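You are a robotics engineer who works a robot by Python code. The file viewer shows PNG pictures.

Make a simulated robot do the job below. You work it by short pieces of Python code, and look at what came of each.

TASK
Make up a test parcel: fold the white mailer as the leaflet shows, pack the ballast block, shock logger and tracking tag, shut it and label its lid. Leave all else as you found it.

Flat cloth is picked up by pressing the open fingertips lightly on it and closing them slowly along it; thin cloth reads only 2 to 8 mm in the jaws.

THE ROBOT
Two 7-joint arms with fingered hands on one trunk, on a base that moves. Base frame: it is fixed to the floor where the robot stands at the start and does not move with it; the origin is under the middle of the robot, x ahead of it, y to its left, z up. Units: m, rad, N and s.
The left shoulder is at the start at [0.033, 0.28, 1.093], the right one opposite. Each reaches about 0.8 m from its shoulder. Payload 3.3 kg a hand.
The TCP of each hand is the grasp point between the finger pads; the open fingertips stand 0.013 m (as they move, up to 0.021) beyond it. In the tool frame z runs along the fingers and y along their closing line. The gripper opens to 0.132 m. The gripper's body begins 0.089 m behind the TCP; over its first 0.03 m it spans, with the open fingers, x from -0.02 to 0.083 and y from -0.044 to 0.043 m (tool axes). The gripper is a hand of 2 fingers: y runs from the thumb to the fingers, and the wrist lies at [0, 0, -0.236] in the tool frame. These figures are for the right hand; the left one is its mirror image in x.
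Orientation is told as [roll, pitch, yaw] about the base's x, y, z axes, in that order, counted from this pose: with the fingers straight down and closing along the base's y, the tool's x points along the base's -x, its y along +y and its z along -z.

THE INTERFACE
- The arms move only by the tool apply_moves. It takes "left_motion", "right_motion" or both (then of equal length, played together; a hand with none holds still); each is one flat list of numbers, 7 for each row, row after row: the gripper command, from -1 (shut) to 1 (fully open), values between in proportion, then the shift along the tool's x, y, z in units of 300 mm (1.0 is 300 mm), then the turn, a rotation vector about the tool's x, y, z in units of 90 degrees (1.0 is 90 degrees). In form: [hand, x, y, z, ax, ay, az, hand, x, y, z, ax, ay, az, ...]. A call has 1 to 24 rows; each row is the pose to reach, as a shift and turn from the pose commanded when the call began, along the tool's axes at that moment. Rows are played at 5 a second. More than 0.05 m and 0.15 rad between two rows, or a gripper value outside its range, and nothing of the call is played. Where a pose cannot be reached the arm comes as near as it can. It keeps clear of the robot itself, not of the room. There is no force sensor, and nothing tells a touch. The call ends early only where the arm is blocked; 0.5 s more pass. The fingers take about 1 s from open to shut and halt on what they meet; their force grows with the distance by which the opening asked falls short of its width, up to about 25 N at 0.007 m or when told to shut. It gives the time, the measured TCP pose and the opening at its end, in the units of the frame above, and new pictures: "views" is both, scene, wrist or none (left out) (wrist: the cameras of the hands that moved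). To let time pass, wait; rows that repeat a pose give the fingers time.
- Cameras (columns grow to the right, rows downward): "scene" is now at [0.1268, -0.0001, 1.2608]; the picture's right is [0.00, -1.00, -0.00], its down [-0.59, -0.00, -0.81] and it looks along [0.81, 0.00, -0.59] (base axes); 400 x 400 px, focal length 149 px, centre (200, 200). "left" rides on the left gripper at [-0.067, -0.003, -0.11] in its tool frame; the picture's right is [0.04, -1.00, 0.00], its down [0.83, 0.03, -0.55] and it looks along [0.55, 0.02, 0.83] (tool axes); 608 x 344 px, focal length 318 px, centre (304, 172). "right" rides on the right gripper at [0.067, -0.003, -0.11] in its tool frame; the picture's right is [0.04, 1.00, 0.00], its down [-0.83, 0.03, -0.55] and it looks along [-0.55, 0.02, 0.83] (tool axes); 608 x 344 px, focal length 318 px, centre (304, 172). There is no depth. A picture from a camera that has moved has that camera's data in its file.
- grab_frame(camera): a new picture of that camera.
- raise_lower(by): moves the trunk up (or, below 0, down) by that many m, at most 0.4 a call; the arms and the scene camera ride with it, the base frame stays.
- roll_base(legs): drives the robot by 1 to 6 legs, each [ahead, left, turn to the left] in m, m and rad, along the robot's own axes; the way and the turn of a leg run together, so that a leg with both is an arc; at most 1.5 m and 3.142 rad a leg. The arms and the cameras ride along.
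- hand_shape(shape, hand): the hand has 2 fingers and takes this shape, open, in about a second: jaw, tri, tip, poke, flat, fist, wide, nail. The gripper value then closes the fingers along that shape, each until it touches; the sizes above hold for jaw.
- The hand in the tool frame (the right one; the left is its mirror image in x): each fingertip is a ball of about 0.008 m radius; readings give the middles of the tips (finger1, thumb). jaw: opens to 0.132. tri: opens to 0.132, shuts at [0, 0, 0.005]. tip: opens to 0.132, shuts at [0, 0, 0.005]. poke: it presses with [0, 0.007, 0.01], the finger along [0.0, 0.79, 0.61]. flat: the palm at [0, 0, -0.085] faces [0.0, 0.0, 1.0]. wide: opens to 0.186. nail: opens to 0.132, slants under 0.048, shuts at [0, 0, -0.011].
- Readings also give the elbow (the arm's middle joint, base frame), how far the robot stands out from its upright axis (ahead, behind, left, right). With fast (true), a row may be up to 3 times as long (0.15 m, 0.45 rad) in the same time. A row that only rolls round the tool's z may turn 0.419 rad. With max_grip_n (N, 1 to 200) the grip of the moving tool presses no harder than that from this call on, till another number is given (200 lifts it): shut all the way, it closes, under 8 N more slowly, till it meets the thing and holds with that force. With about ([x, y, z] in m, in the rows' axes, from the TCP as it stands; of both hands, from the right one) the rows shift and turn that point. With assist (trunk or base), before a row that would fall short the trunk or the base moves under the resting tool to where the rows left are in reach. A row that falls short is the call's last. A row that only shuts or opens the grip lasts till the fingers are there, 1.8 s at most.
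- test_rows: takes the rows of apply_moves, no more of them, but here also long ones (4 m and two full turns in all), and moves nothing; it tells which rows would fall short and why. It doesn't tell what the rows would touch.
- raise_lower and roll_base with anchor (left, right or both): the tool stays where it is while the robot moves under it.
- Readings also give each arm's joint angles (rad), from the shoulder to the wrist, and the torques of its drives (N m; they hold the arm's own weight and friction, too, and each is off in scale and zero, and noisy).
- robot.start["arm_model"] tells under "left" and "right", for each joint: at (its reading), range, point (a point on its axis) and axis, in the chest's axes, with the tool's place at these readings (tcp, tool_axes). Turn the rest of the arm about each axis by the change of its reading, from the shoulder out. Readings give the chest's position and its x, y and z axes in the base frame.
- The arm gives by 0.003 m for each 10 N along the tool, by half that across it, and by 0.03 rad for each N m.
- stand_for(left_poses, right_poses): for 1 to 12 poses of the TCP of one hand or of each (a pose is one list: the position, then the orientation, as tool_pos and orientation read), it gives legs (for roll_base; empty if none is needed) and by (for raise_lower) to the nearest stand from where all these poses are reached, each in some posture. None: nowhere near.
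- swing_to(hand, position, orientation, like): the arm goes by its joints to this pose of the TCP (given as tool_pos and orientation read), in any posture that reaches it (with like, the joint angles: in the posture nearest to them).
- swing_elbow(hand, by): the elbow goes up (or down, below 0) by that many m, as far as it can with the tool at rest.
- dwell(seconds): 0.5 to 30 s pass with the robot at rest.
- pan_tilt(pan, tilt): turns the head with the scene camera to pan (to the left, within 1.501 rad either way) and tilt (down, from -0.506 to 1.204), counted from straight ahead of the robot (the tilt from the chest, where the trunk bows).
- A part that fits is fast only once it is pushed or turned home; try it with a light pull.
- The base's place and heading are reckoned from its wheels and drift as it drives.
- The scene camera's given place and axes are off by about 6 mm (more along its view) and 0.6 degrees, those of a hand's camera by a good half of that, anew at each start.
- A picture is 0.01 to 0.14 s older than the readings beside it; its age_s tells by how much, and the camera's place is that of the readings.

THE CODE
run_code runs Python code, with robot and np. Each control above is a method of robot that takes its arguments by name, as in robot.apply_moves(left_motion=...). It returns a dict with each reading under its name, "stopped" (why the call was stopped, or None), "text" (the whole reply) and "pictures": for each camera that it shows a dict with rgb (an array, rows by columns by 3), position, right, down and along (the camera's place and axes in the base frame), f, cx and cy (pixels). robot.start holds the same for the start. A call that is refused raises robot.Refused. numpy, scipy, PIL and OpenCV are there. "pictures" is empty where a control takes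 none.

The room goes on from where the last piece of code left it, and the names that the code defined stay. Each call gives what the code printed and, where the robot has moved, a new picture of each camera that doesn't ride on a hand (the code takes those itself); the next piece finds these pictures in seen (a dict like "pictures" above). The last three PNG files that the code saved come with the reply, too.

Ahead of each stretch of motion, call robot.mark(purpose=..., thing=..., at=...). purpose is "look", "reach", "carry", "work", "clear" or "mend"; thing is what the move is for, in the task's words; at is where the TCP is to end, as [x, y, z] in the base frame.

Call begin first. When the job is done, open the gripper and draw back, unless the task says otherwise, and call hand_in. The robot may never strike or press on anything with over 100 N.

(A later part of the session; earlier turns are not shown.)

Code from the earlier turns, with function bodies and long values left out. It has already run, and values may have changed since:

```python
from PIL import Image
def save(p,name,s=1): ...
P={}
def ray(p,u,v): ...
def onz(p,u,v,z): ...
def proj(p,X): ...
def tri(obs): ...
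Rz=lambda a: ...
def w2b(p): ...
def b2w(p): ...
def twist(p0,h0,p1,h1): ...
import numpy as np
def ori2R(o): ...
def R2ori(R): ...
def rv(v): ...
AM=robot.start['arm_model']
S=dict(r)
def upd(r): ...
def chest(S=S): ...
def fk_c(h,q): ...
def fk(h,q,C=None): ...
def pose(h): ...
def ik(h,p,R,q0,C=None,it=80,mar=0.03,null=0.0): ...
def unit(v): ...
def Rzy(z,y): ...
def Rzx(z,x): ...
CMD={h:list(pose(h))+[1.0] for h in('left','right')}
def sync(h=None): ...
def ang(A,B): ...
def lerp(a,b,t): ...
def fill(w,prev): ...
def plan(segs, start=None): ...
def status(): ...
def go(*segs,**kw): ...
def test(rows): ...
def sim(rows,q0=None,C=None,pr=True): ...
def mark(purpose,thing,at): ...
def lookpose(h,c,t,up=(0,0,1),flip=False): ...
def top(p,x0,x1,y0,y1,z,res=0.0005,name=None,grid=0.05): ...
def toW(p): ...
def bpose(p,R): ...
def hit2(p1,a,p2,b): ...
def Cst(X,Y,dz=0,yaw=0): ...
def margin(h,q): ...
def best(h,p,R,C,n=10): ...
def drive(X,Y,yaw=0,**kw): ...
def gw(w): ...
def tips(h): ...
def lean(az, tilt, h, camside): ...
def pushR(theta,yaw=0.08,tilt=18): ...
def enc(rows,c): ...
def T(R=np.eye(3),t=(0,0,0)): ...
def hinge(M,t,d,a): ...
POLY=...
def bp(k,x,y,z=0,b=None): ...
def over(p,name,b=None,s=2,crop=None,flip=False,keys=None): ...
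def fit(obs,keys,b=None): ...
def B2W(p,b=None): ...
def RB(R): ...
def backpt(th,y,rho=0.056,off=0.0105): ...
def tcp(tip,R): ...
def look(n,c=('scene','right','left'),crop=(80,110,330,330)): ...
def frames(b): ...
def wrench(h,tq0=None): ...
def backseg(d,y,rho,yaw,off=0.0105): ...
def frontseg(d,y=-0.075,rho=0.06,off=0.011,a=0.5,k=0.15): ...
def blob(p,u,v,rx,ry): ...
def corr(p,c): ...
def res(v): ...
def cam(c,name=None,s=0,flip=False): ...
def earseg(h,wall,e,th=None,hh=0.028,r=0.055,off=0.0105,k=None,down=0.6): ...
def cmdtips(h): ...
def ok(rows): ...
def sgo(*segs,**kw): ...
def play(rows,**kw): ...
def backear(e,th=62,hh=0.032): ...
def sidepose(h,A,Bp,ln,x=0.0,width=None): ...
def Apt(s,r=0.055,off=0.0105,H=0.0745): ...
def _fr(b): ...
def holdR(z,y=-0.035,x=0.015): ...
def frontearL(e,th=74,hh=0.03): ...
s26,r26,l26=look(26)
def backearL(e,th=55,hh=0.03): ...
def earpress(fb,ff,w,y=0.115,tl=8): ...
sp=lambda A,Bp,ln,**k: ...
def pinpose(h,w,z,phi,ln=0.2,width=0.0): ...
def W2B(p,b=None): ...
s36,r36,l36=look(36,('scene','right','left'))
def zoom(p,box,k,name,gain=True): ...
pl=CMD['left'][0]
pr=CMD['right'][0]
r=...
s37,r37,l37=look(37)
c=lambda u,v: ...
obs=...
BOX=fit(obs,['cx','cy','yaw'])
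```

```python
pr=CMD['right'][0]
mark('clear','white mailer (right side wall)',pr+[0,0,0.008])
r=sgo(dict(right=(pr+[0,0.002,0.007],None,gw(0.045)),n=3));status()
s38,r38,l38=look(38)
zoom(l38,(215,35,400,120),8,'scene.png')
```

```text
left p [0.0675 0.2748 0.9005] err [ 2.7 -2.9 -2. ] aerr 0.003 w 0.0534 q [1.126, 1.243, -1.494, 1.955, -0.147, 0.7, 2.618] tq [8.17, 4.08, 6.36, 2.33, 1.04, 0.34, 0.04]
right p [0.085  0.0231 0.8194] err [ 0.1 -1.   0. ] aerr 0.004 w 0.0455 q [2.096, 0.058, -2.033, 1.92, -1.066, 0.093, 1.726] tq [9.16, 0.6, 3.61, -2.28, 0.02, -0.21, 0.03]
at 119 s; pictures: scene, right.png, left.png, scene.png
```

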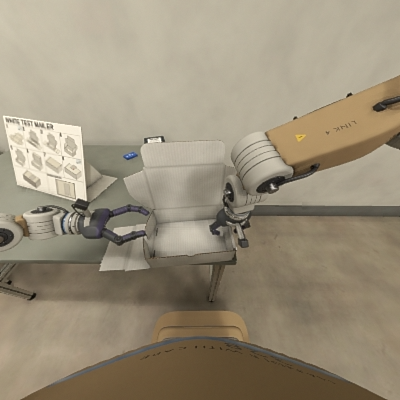

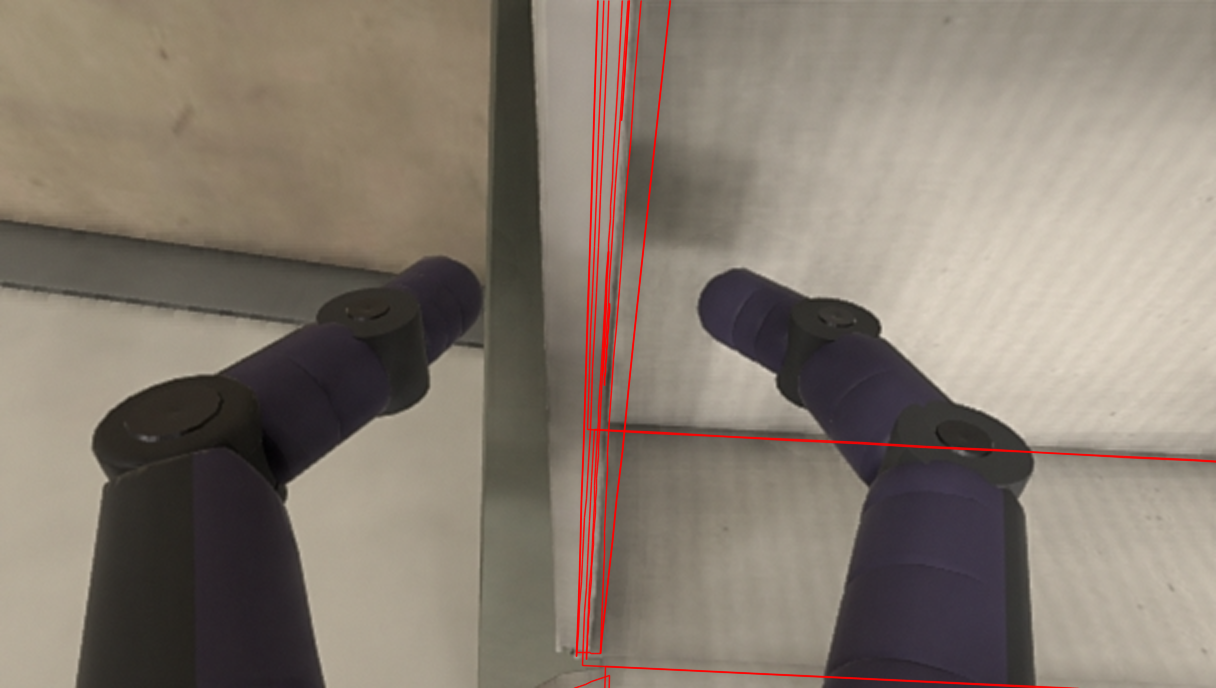

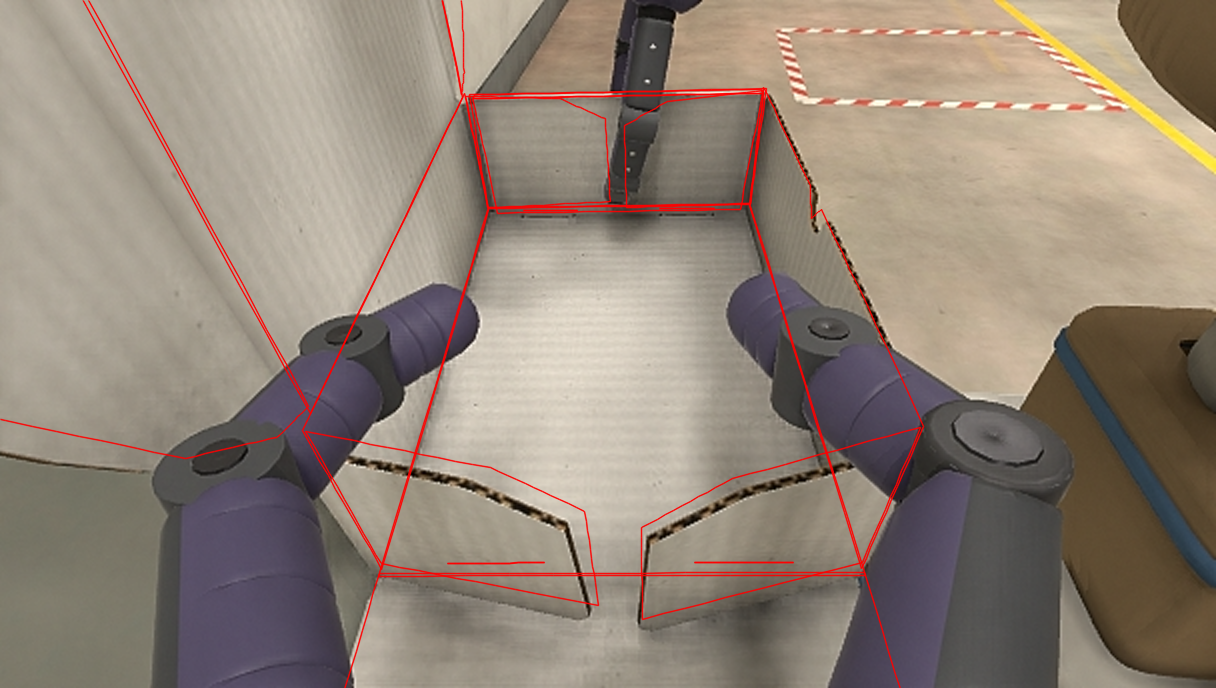

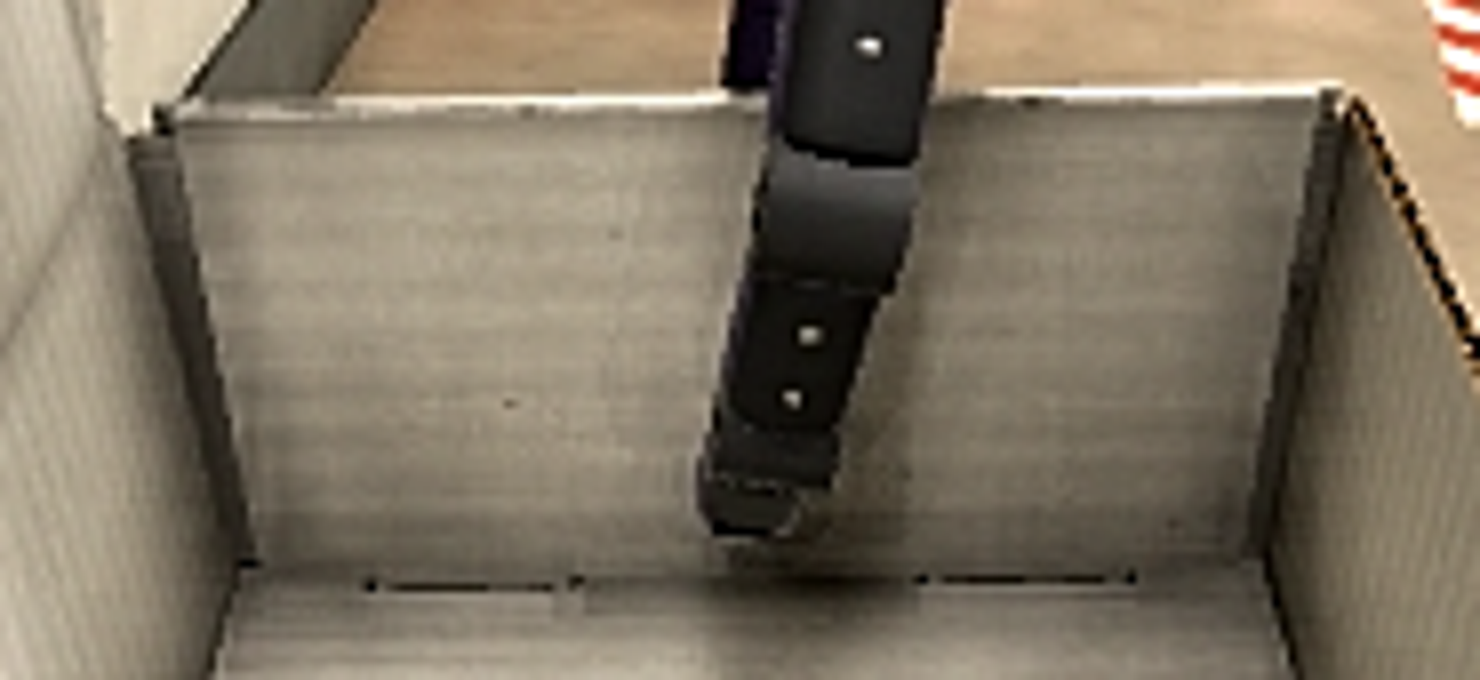

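```python
BOX['cy']+=0.001
def hookR(y,z,tl,w=0.028,x=0.0):
    t=np.radians(tl);R=RB(Rzx([0,np.sin(t),-np.cos(t)],[0,-1,0]))
    return dict(right=(tcp(B2W([x,y,z]),R),R,gw(w)))
spl=lambda A,Bp,ln,**k: sidepose('left',A,Bp,ln,**k)
def spl(A,Bp,ln,**k):
    p,R,g=sidepose('left',A,Bp,ln,**k)['left']
    return dict(left=(p,R,g))
print(spl((0.1,0.07),(0.1,0),0.4)['left'][1],CMD['left'][1])
pr=CMD['right'][0];hk=hookR(0.166,0.11,18)
L1=spl((0.15,0.13),(0.15,0.06),0.3,x=-0.05)
segs=[dict(right=(pr+[0,0,0.075],),left=lerp(CMD['left'],list(L1['left']),0.3)),
 dict(right=(B2W([0,0.0,0.125]),lerp(CMD['right'],list(hk['right']),0.6)[1]),**L1),
 dict(**hk,**spl((0.15,0.09),(0.15,0.02),0.4,x=-0.115)),
 dict(**hookR(0.168,0.03,16),**spl((0.13,-0.03),(0.13,-0.10),0.45,x=-0.115)),
 dict(**hookR(0.108,0.018,6),**spl((0.12,-0.034),(0.12,-0.104),0.45,x=-0.066),v=0.02),dict(**hookR(0.108,0.004,6),v=0.007)]
st1=[spl((w,z+0.07),(w,z),ln,x=x) for w,z,ln,x in[(0.112,-0.045,0.45,-0.066),(0.098,-0.008,0.45,-0.066),(0.082,0.018,0.45,-0.064),(0.062,0.034,0.42,-0.055)]]
st1b=[spl((w,z+0.07),(w,z),ln,x=x) for w,z,ln,x in[(0.035,0.05,0.35,-0.02),(0.0125,0.056,0.3,0)]]
st2=[spl(Apt(s,r_,H=0.072),(0.0125,zb),ln) for s,r_,zb,ln in[(22,.052,.056,.28),(45,.052,.056,.25),(68,.052,.055,.22),(90,.052,.052,.2),(112,.052,.047,.2),(135,.051,.04,.2),(155,.05,.034,.2)]]
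rows=plan(segs+st1+st1b+st2);q=sim(rows);print(ok(rows));print(np.round(q['left'][::4],2));print(np.round(q['right'][:24:3],2))
```

```text
[[ 0.8818  0.      0.4716]
 [ 0.4716  0.     -0.8818]
 [ 0.      1.      0.    ]] [[-0.0296  0.9945  0.1008]
 [ 0.1369  0.104  -0.9851]
 [-0.9901 -0.0153 -0.1392]]
right maxerr 0.0617 at 21/50 qend [ 1.62 -0.37 -1.56  1.   -1.44  0.06 -0.29]
left maxerr 0.0001 at 20/50 qend [ 2.02  0.2  -1.91  2.06 -1.27  0.04  1.91]
right hand would fall short: row 8, 9, 10, 11, 12, 13, 14, 15, 16, 17, 18, 19, 20, 21, 22, 23, 24 (row 8: the arm would meet the robot's body; short by 0.066 m and 0.244 rad; no clear posture reaches the last pose from here; it does with the base 0.0 m ahead and 0.1 to the left; it does with the tool turned by [0.332, -0.401, 0.0] rad about the base axes; with assist the robot looks for a place from which the rows are in reach)
left fingertips at the last pose, as now bent (base frame): [[0.532, 0.537, 0.814], [0.586, 0.582, 0.816]]
right fingertips at the last pose, as now bent (base frame): [[0.536, 0.581, 0.787], [0.575, 0.534, 0.788]]
False
[[ 1.12  1.29 -1.51  1.97 -0.13  0.7   2.5 ]
 [ 1.05  1.47 -1.57  2.05  0.01  0.71  1.98]
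 [ 0.93  1.59 -1.68  2.02  0.28  0.82  1.41]
 [ 0.8   1.61 -1.83  1.93  0.64  0.95  1.05]
 [ 0.64  1.58 -2.01  1.97  0.86  0.91  0.9 ]
 [ 0.36  1.1  -1.97  1.43  1.29  0.81  1.11]
 [ 0.45  1.05 -1.93  1.36  1.21  0.79  1.18]
 [ 0.68  1.25 -2.09  1.74  1.02  0.73  0.99]
 [ 1.02  1.39 -2.05  2.12  0.58  0.52  0.88]
 [ 1.32  1.33 -1.94  2.18  0.17  0.31  0.98]
 [ 1.63  1.24 -1.84  2.33 -0.38 -0.01  1.19]
 [ 1.94  0.74 -1.81  2.29 -0.95 -0.09  1.69]
 [ 2.02  0.32 -1.88  2.13 -1.2  -0.    1.89]]
[[ 2.14  0.07 -2.01  1.91 -1.08  0.15  1.7 ]
 [ 2.26  0.1  -1.94  1.9  -1.13  0.3   1.68]
 [ 2.27  0.05 -1.92  1.85 -1.04  0.31  1.38]
 [ 2.26 -0.01 -1.92  1.76 -0.94  0.35  1.05]
 [ 2.25 -0.15 -1.94  1.56 -0.84  0.45  0.72]
 [ 2.08 -0.37 -1.82  1.16 -0.96  0.51  0.21]
 [ 1.87 -0.37 -1.72  1.12 -1.08  0.37 -0.04]
 [ 1.67 -0.37 -1.58  1.03 -1.31  0.15 -0.23]]
at 119 s; pictures: scene
```

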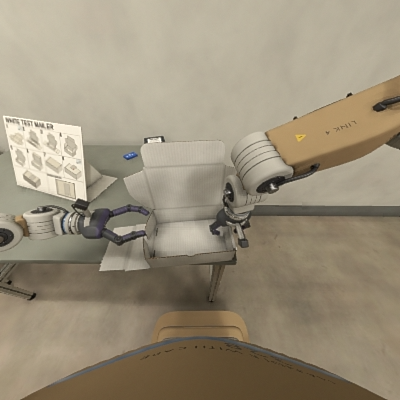

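```python
rowsL=plan(segs+st1+st1b+st2)
keyR=[hookR(0.166,0.11,18),hookR(0.168,0.03,16),hookR(0.108,0.004,6),hookR(-0.04,0.004,6)]
keyL=[dict(left=tuple(x)) for x in rowsL['left'][12::3]]
def evalstand(X,Y,yaw,dz=0):
    C=Cst(X,Y,dz,yaw);out=[]
    for h,keys in(('right',keyR),('left',keyL)):
        q=np.array(S[h+'_joint angles']);m=9;em=0
        for k in keys:
            q,e=ik(h,k[h][0],k[h][1],q,C,it=150);em=max(em,e)
            rg=np.array(AM[h]['range']);mm=np.minimum(q-rg[:,0],rg[:,1]-q);m=min(m,mm[[1,3]].min())
        out.append((h[0],round(em,3),round(m,2)))
    return out
for X,Y,yw in[(-.3,.22,0),(-.3,.26,0),(-.33,.22,0),(-.33,.26,0),(-.31,.19,.15),(-.32,.22,.15),(-.33,.16,.3),(-.33,.2,.3)]:
    print(X,Y,yw,evalstand(X,Y,yw))
```

```text
-0.3 0.22 0 [('r', np.float64(0.0), np.float64(0.11)), ('l', np.float64(0.0), np.float64(0.19))]
-0.3 0.26 0 [('r', np.float64(0.0), np.float64(0.24)), ('l', np.float64(0.0), np.float64(0.22))]
-0.33 0.22 0 [('r', np.float64(0.0), np.float64(0.08)), ('l', np.float64(0.0), np.float64(0.31))]
-0.33 0.26 0 [('r', np.float64(0.0), np.float64(0.21)), ('l', np.float64(0.0), np.float64(0.24))]
-0.31 0.19 0.15 [('r', np.float64(0.0), np.float64(0.19)), ('l', np.float64(0.0), np.float64(0.32))]
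-0.32 0.22 0.15 [('r', np.float64(0.0), np.float64(0.29)), ('l', np.float64(0.0), np.float64(0.21))]
-0.33 0.16 0.3 [('r', np.float64(0.0), np.float64(0.28)), ('l', np.float64(0.0), np.float64(0.21))]
-0.33 0.2 0.3 [('r', np.float64(0.0), np.float64(0.42)), ('l', np.float64(0.0), np.float64(0.08))]
at 119 s; pictures: none, as the robot has not moved
```

```python
pr=CMD['right'][0]
mark('reach','white mailer (left ears)',hookR(0.166,0.11,18)['right'][0])
r=sgo(dict(right=(pr+[0,0,0.085],None,gw(0.028))))
drive(-0.315,0.22,0.12);status()
s39,r39,l39=look(39)
```

```text
base [-0.3139  0.2194  0.    ] 0.125 None {}
left p [0.0302 0.4255 0.9002] err [0. 0. 0.] aerr 0.000 w 0.0534 q [1.126, 1.243, -1.494, 1.955, -0.147, 0.7, 2.618] tq [8.33, 4.48, 6.34, 2.34, 1.08, 0.43, 0.04]
right p [0.0776 0.1768 0.905 ] err [0. 0. 0.] aerr 0.000 w 0.028 q [2.293, 0.108, -1.922, 1.913, -1.138, 0.326, 1.696] tq [9.0, 0.48, 3.42, -3.64, -0.02, -0.1, 0.08]
at 122 s; pictures: scene, scene.png, right.png, left.png
```

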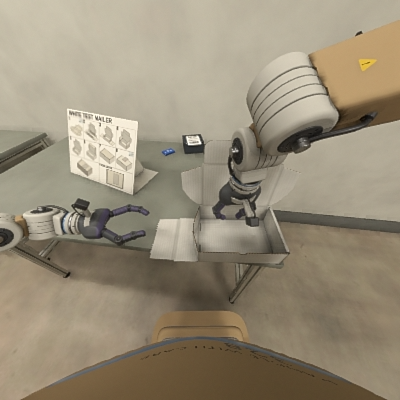

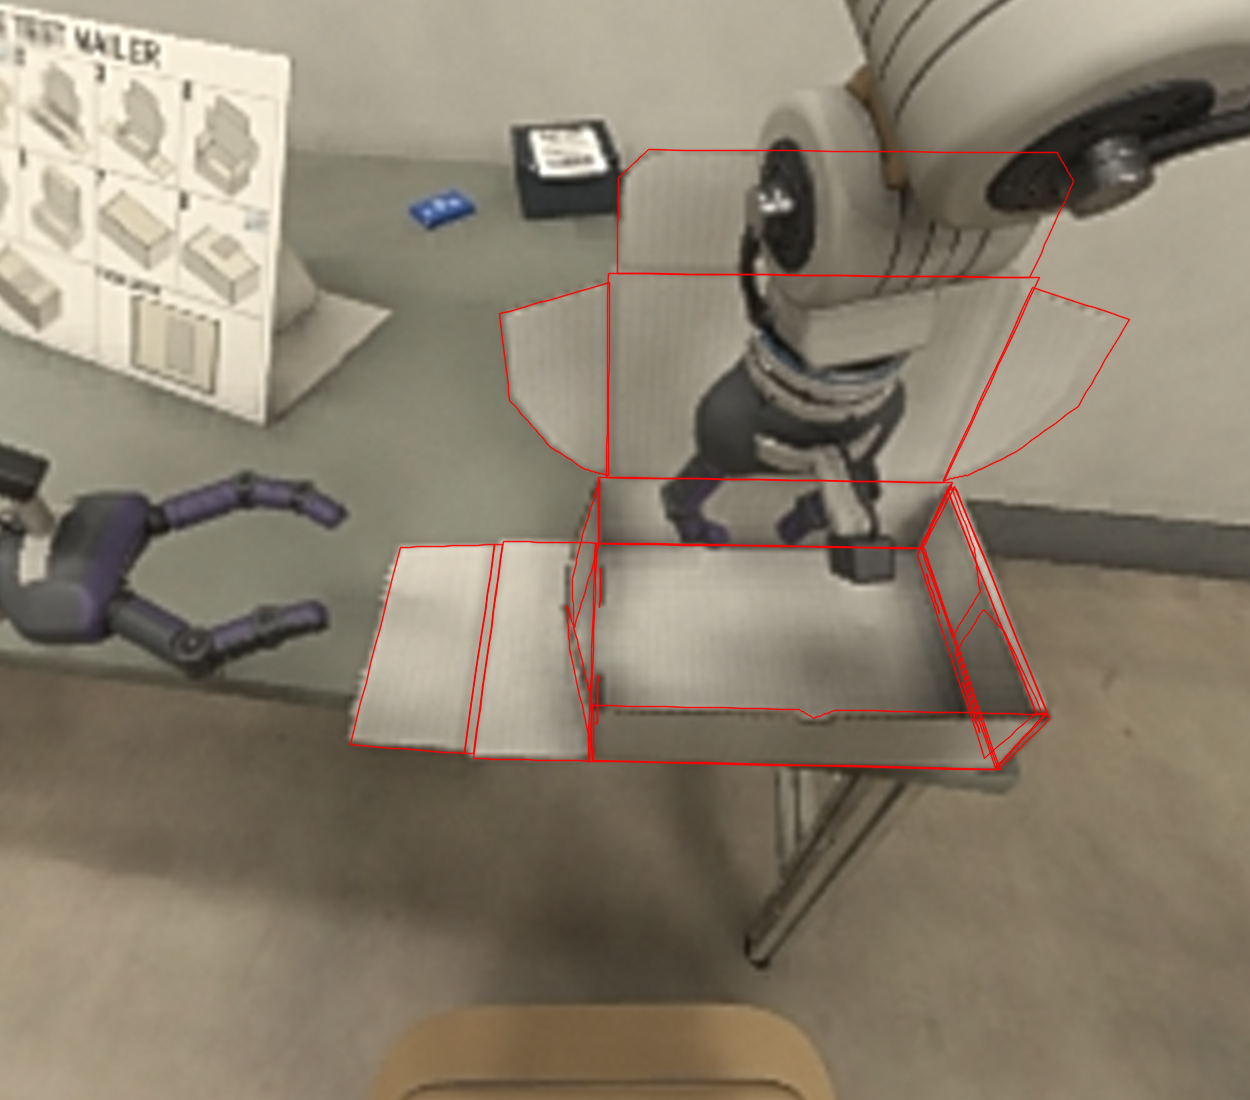

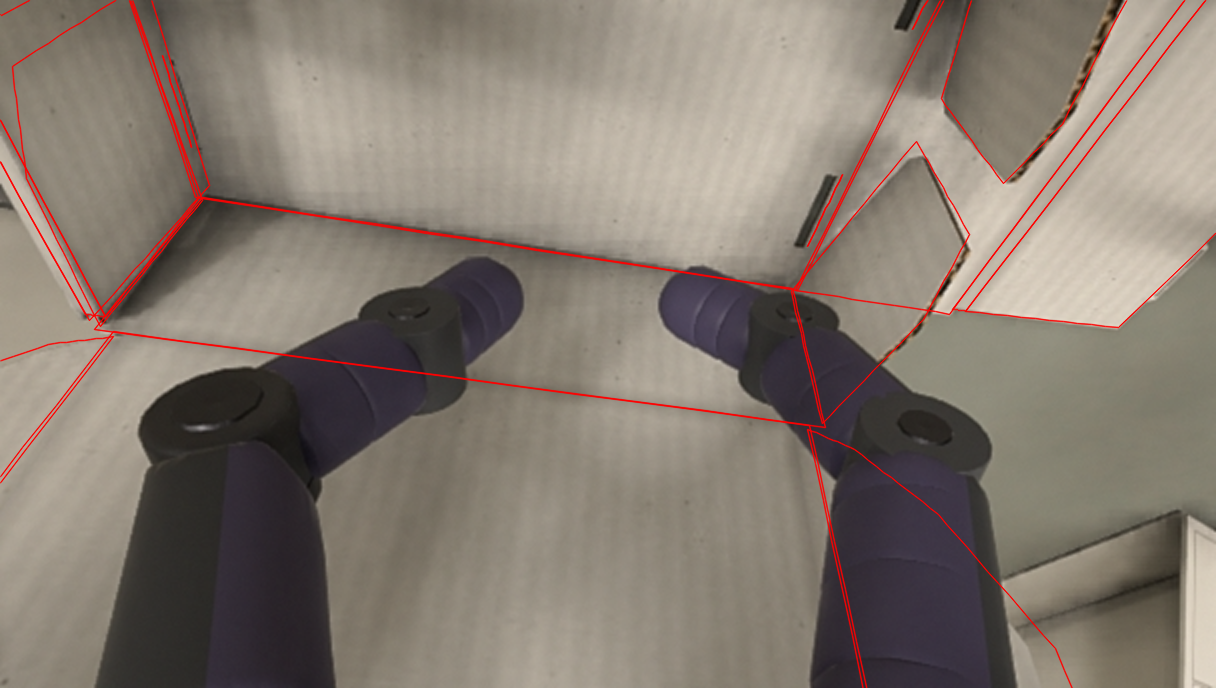

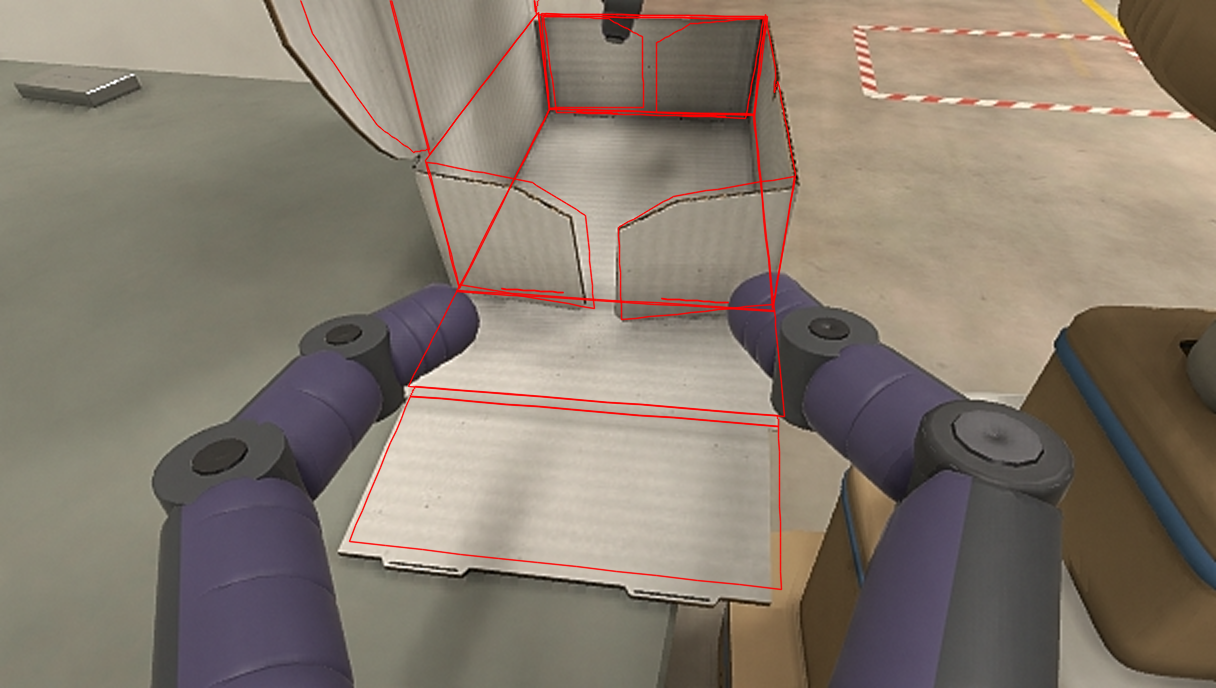

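```python
BOX['cx']+=0.0015;BOX['cy']+=0.001
hk=hookR(0.166,0.105,16)
segs=[dict(**hk,**spl((0.15,0.10),(0.15,0.03),0.35,x=-0.118)),
 dict(**hookR(0.168,0.03,14),**spl((0.13,-0.03),(0.13,-0.10),0.4,x=-0.118)),
 dict(**hookR(0.108,0.018,5),**spl((0.12,-0.034),(0.12,-0.104),0.4,x=-0.066),v=0.02),dict(**hookR(0.108,0.004,5),v=0.007)]
st1=[spl((w,z+0.07),(w,z),ln,x=x) for w,z,ln,x in[(0.112,-0.045,0.4,-0.066),(0.098,-0.008,0.4,-0.066),(0.082,0.018,0.38,-0.064),(0.062,0.034,0.35,-0.055)]]
st1b=[spl((w,z+0.07),(w,z),ln,x=x) for w,z,ln,x in[(0.035,0.05,0.28,-0.02),(0.0125,0.056,0.22,0)]]
st2=[spl(Apt(s,r_,H=0.072),(0.0125,zb),ln) for s,r_,zb,ln in[(22,.052,.056,.2),(45,.052,.056,.18),(68,.052,.055,.16),(90,.052,.052,.15),(112,.052,.047,.15),(135,.051,.04,.15),(155,.05,.034,.15)]]
rows=plan(segs+st1+st1b+st2);q=sim(rows);print(ok(rows))
r=sgo(*segs);status()
BOX.update(efl=130,ebl=130)
s40,r40,l40=look(40)
```

```text
right maxerr 0.0001 at 21/45 qend [ 2.07 -0.18 -2.22  1.53 -0.75  0.44  0.23]
left maxerr 0.0001 at 44/45 qend [ 1.99 -0.28 -1.91  1.41 -1.24  0.25  1.67]
left hand would fall short: row 22, 23, 24 (row 22: the arm would meet the other arm; short by 0.008 m and 0.14 rad; no clear posture reaches the last pose from here; it does with the base -0.071 m ahead and -0.071 to the left; it does with the tool turned by [-0.262, 0.017, -0.035] rad about the base axes; with assist the robot looks for a place from which the rows are in reach)
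left fingertips at the last pose, as now bent (base frame): [[0.533, 0.54, 0.816], [0.588, 0.586, 0.818]]
right fingertips at the last pose, as now bent (base frame): [[0.544, 0.576, 0.787], [0.573, 0.542, 0.787]]
False
left p [-0.012   0.388   0.7158] err [ 0.3 -0.1  1.3] aerr 0.008 w 0.0534 q [0.548, 0.899, -1.698, 1.571, 0.543, 0.674, 0.777] tq [5.35, 5.02, 3.84, 3.41, 0.87, 0.54, 0.1]
right p [0.0693 0.2543 0.7981] err [1.  0.9 5.6] aerr 0.006 w 0.0299 q [2.059, -0.154, -2.175, 1.55, -0.806, 0.412, 0.215] tq [6.32, -0.25, 0.95, -2.1, 0.01, -0.13, 0.0]
at 127 s; pictures: scene, scene.png, right.png, left.png
```

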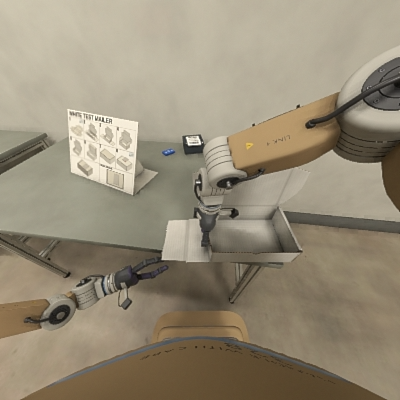

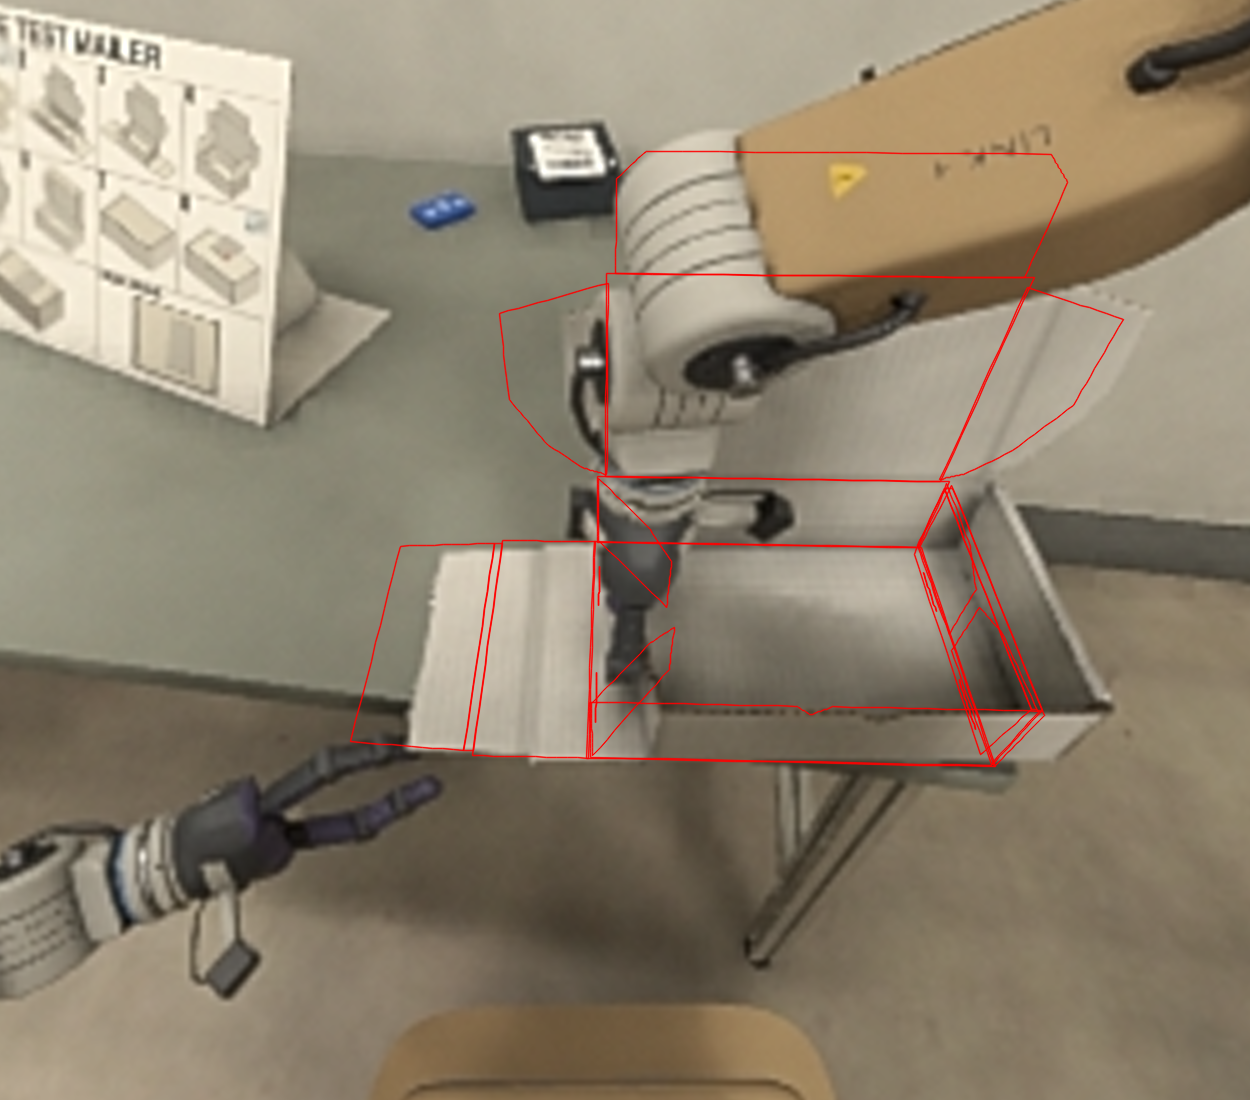

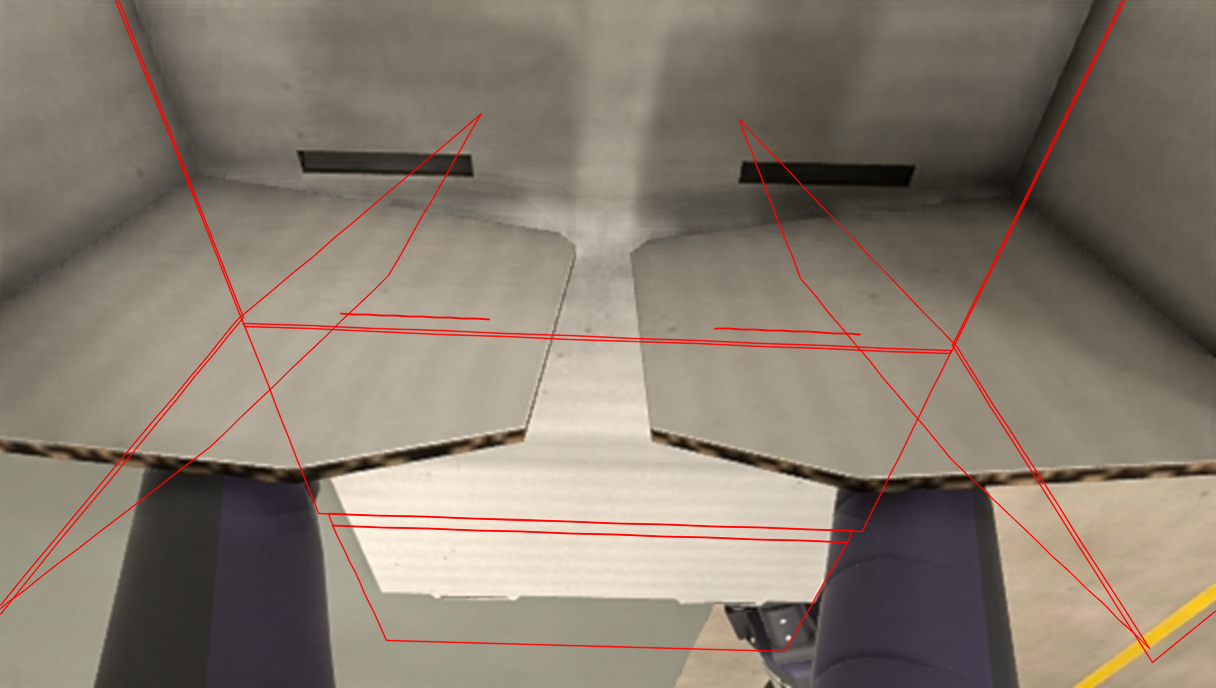

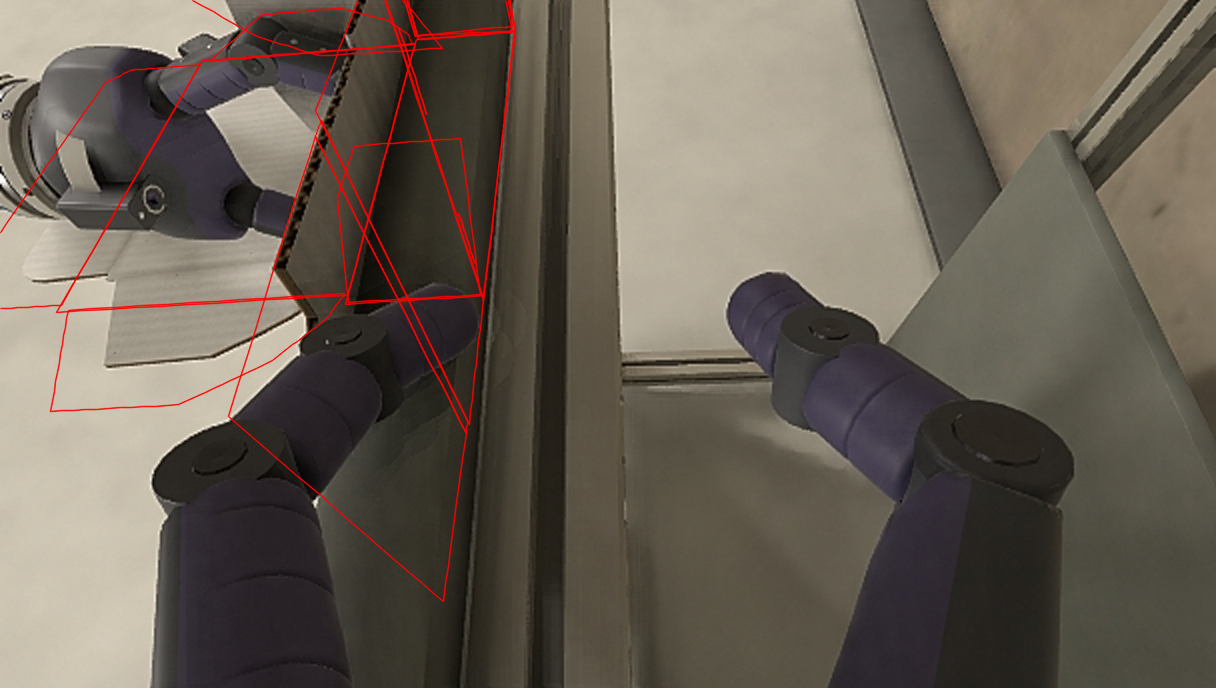

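```python
import inspect
print(BOX)
status()
```

```text
{'cx': np.float64(0.07804489178640658), 'cy': np.float64(0.146251669689243), 'yaw': np.float64(0.0910901061530599), 'z': 0.7835, 'f': 91, 'b': 88, 'lid': 0, 'tuck': 0, 'efr': 90, 'efl': 130, 'ebr': 90, 'ebl': 130, 'dr': np.float64(-1.2007328671992281), 'dl': 0, 'sr': 90, 'pr': 90, 'ir': 90, 'sl': 0, 'pl': 0, 'il': 0, 'roll': 0, 'pitch': 0}
left p [-0.012   0.388   0.7158] err [ 0.3 -0.1  1.3] aerr 0.008 w 0.0534 q [0.548, 0.899, -1.698, 1.571, 0.543, 0.674, 0.777] tq [5.35, 5.02, 3.84, 3.41, 0.87, 0.54, 0.1]
right p [0.0693 0.2543 0.7981] err [1.  0.9 5.6] aerr 0.006 w 0.0299 q [2.059, -0.154, -2.175, 1.55, -0.806, 0.412, 0.215] tq [6.32, -0.25, 0.95, -2.1, 0.01, -0.13, 0.0]
at 127 s; pictures: none, as the robot has not moved
```

```python
print(POLY)
BOX.update(cx=0.077,cy=0.105,yaw=0.085,efl=78,ebl=78)
look(41)
```

```text
{'base': [(-0.083, -0.1255), (0.083, -0.1255), (0.083, 0.1255), (-0.083, 0.1255)], 'f': [(0, -0.123), (-0.0735, -0.123), (-0.0735, -0.01), (-0.0635, 0), (-0.0735, 0.01), (-0.0735, 0.123), (0, 0.123)], 'b': [(0, -0.123), (0.0735, -0.123), (0.0735, 0.123), (0, 0.123)], 'lid': [(0, -0.117), (0.162, -0.117), (0.162, 0.117), (0, 0.117)], 'tuck': [(0, -0.112), (0.054, -0.112), (0.068, -0.098), (0.068, 0.098), (0.054, 0.112), (0, 0.112)], 'efl': [(-0.002, 0), (-0.002, 0.0775), (-0.055, 0.0775), (-0.068, 0.053), (-0.072, 0)], 'ebl': [(0.002, 0), (0.002, 0.0775), (0.055, 0.0775), (0.068, 0.053), (0.072, 0)], 'dl': [(0.002, 0), (0.008, 0.016), (0.03, 0.04), (0.07, 0.063), (0.135, 0.063), (0.156, 0)], 'sl': [(-0.083, 0), (-0.083, 0.072), (0.083, 0.072), (0.083, 0)], 'pl': [(-0.08, 0), (-0.08, 0.006), (0.08, 0.006), (0.08, 0)], 'il': [(-0.08, 0), (-0.076, 0.072), (0.076, 0.072), (0.08, 0)], 'efr': [(-0.002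, 0), (-0.002, -0.0775), (-0.055, -0.0775), (-0.068, -0.053), (-0.072, 0)], 'ebr': [(0.002, 0), (0.002, -0.0775), (0.055, -0.0775), (0.068, -0.053), (0.072, 0)], 'dr': [(0.002, 0), (0.008, -0.016), (0.03, -0.04), (0.07, -0.063), (0.135, -0.063), (0.156, 0)], 'sr': [(-0.083, 0), (-0.083, -0.072), (0.083, -0.072), (0.083, 0)], 'pr': [(-0.08, 0), (-0.08, -0.006), (0.08, -0.006), (0.08, 0)], 'ir': [(-0.08, 0), (-0.076, -0.072), (0.076, -0.072), (0.08, 0)]}
at 127 s; pictures: scene.png, right.png, left.png
```

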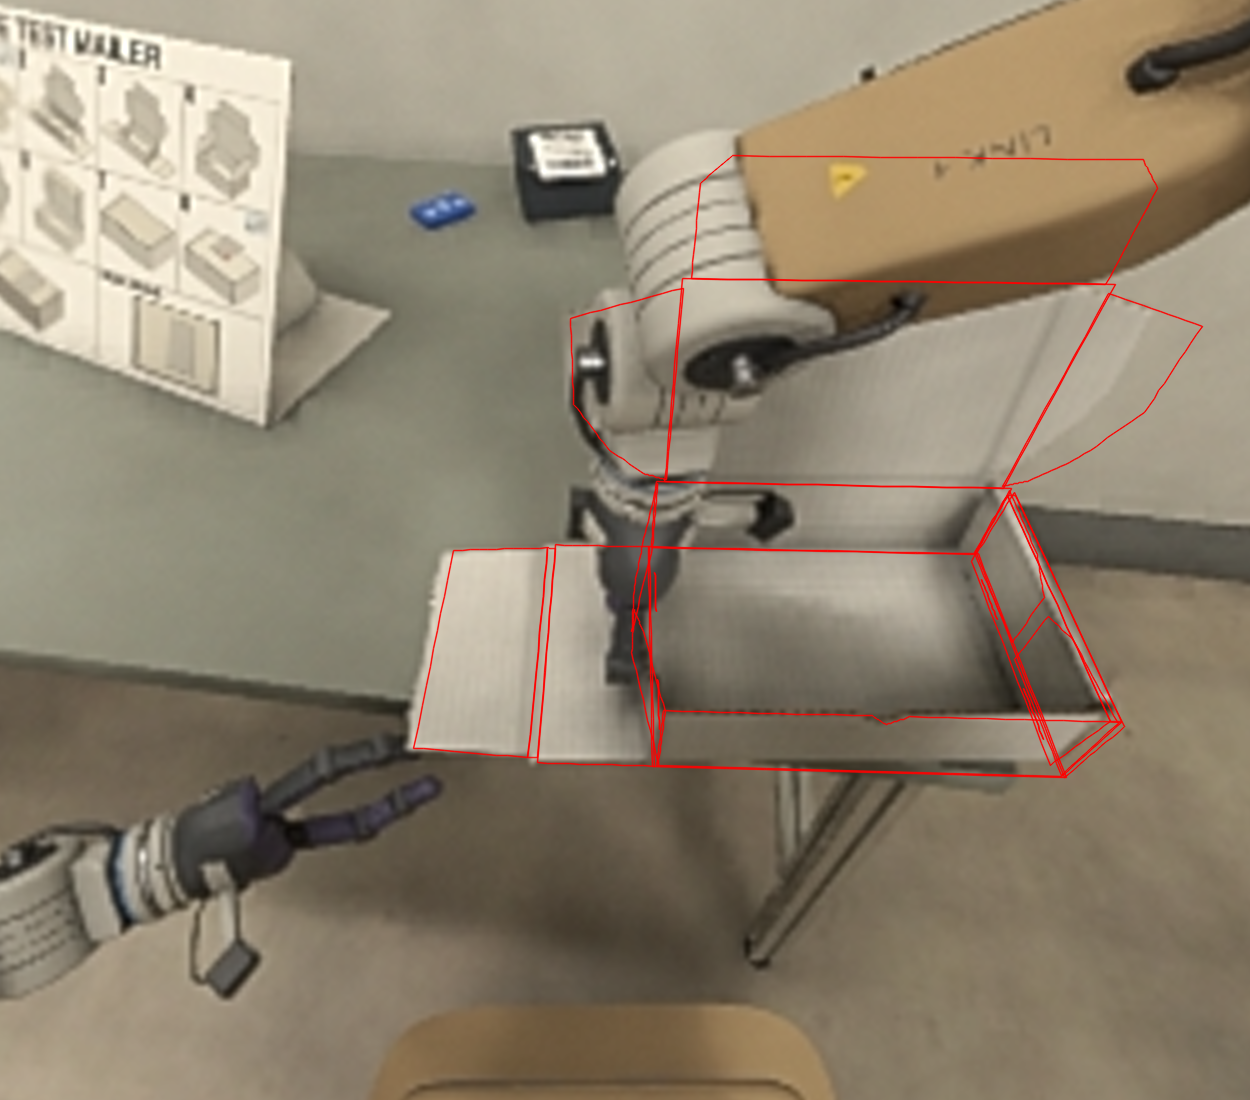

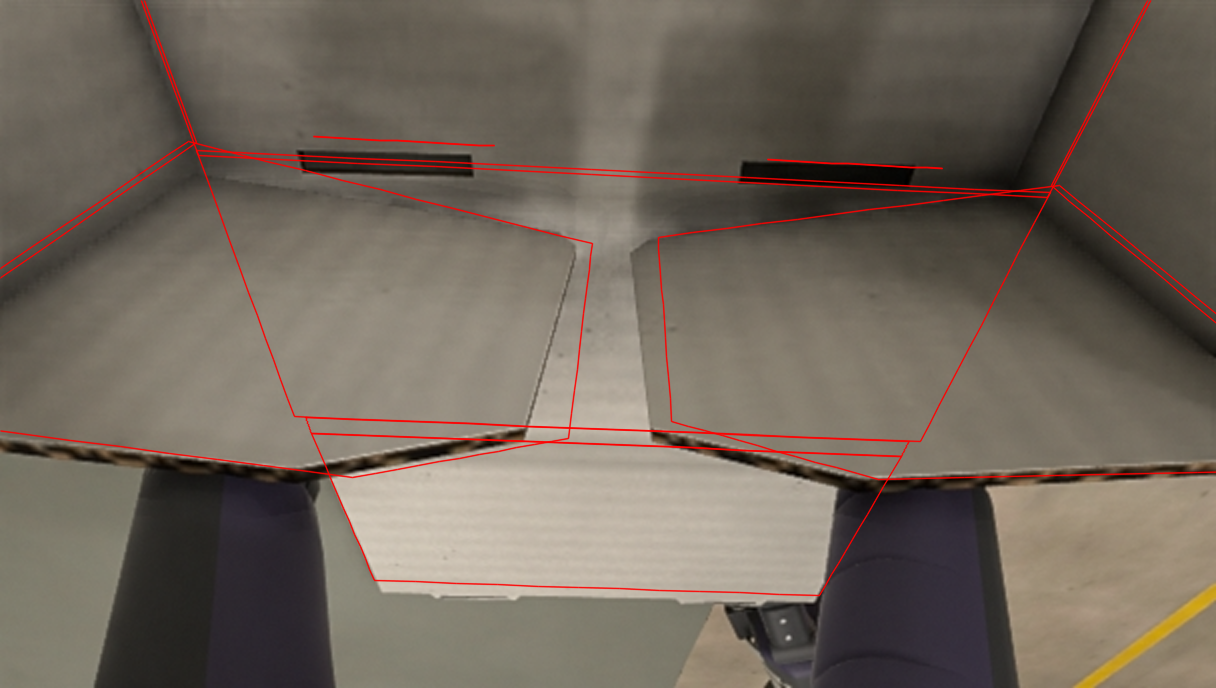

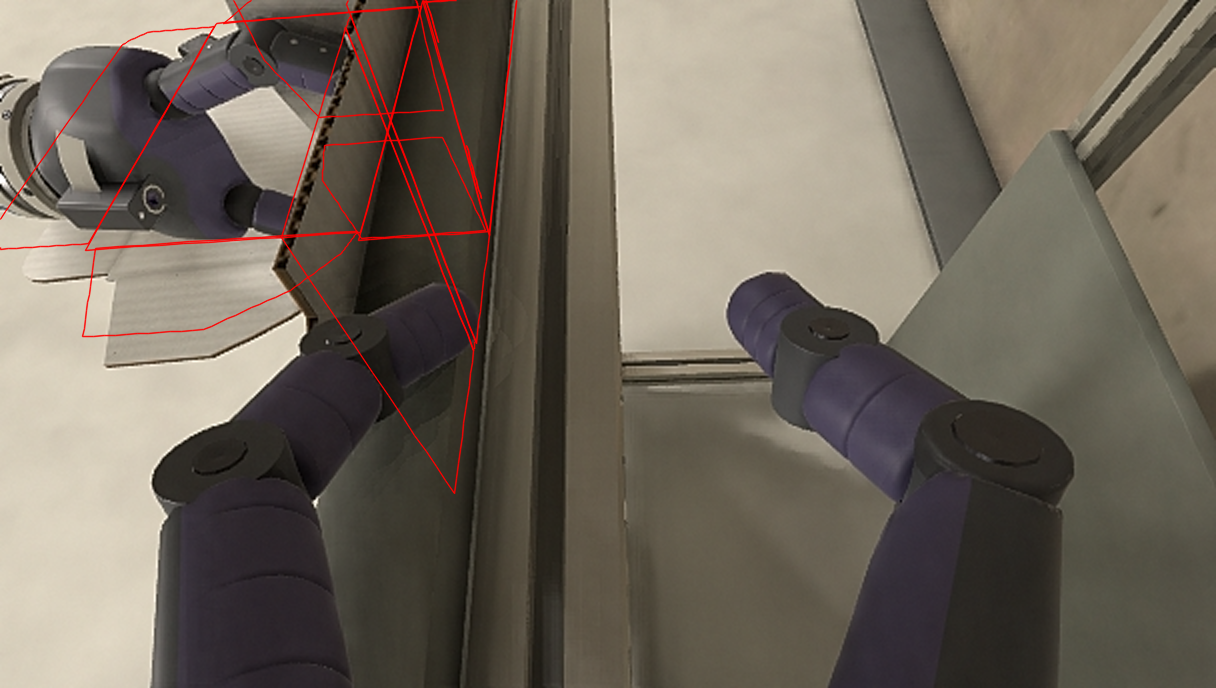

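```python
r=P['r41'];s=P['s41']
obs=[(r,2,'base',0.0435,0.1197,(386,164)),(r,2,'base',-0.0435,0.1197,(827,174)),
     (s,5,'il',-0.076,0.072,(408+400,750+550)),(s,5,'il',0.076,0.072,(443+400,550+550)),
     (r,2,'il',0.076,0.072,(382,591))]
b=fit(obs,['cx','cy','yaw'])
b2=fit(obs[:2],['cx','cy','yaw'])
BOX.update(b)
print(W2B(pose('right')[0]),[W2B(t) for t in tips('right')], W2B(pose('left')[0]),[W2B(t) for t in tips('left')])
print(pose('left')[1])
print(bp('il',-0.076,0.072),bp('sl',-0.083,0),bp('sl',-0.083,0.072),bp('base',-0.083,-0.1255),bp('base',0.083,-0.1255))
over(r,'right.png');over(s,'scene.png',s=5,crop=(80,110,330,330))
```

```text
{'cx': 0.0852, 'cy': 0.1104, 'yaw': 0.1193} res [-1.8  1.   2.2 -0.1  0.5 -0.2  0.2  0.2 -0.6  0.5]
{'cx': 0.0846, 'cy': 0.1104, 'yaw': 0.114} res [-2.   0.4  2.   0.5]
[0.0013 0.1447 0.0146] [array([-0.021 ,  0.1458,  0.0091]), array([0.0235, 0.145 , 0.0109])] [-0.0635  0.2872 -0.0677] [array([-0.062 ,  0.2823, -0.0325]), array([-0.0615,  0.2826, -0.1033])]
[[ 0.8849 -0.0041  0.4657]
 [ 0.4657 -0.003  -0.8849]
 [ 0.005   1.     -0.0008]]
[-0.0229  0.3739  0.7835] [-0.012   0.2242  0.7835] [-0.0206  0.2957  0.7835] [ 0.0178 -0.024   0.7835] [ 0.1826 -0.0043  0.7835]
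at 127 s; pictures: right.png, scene.png
```

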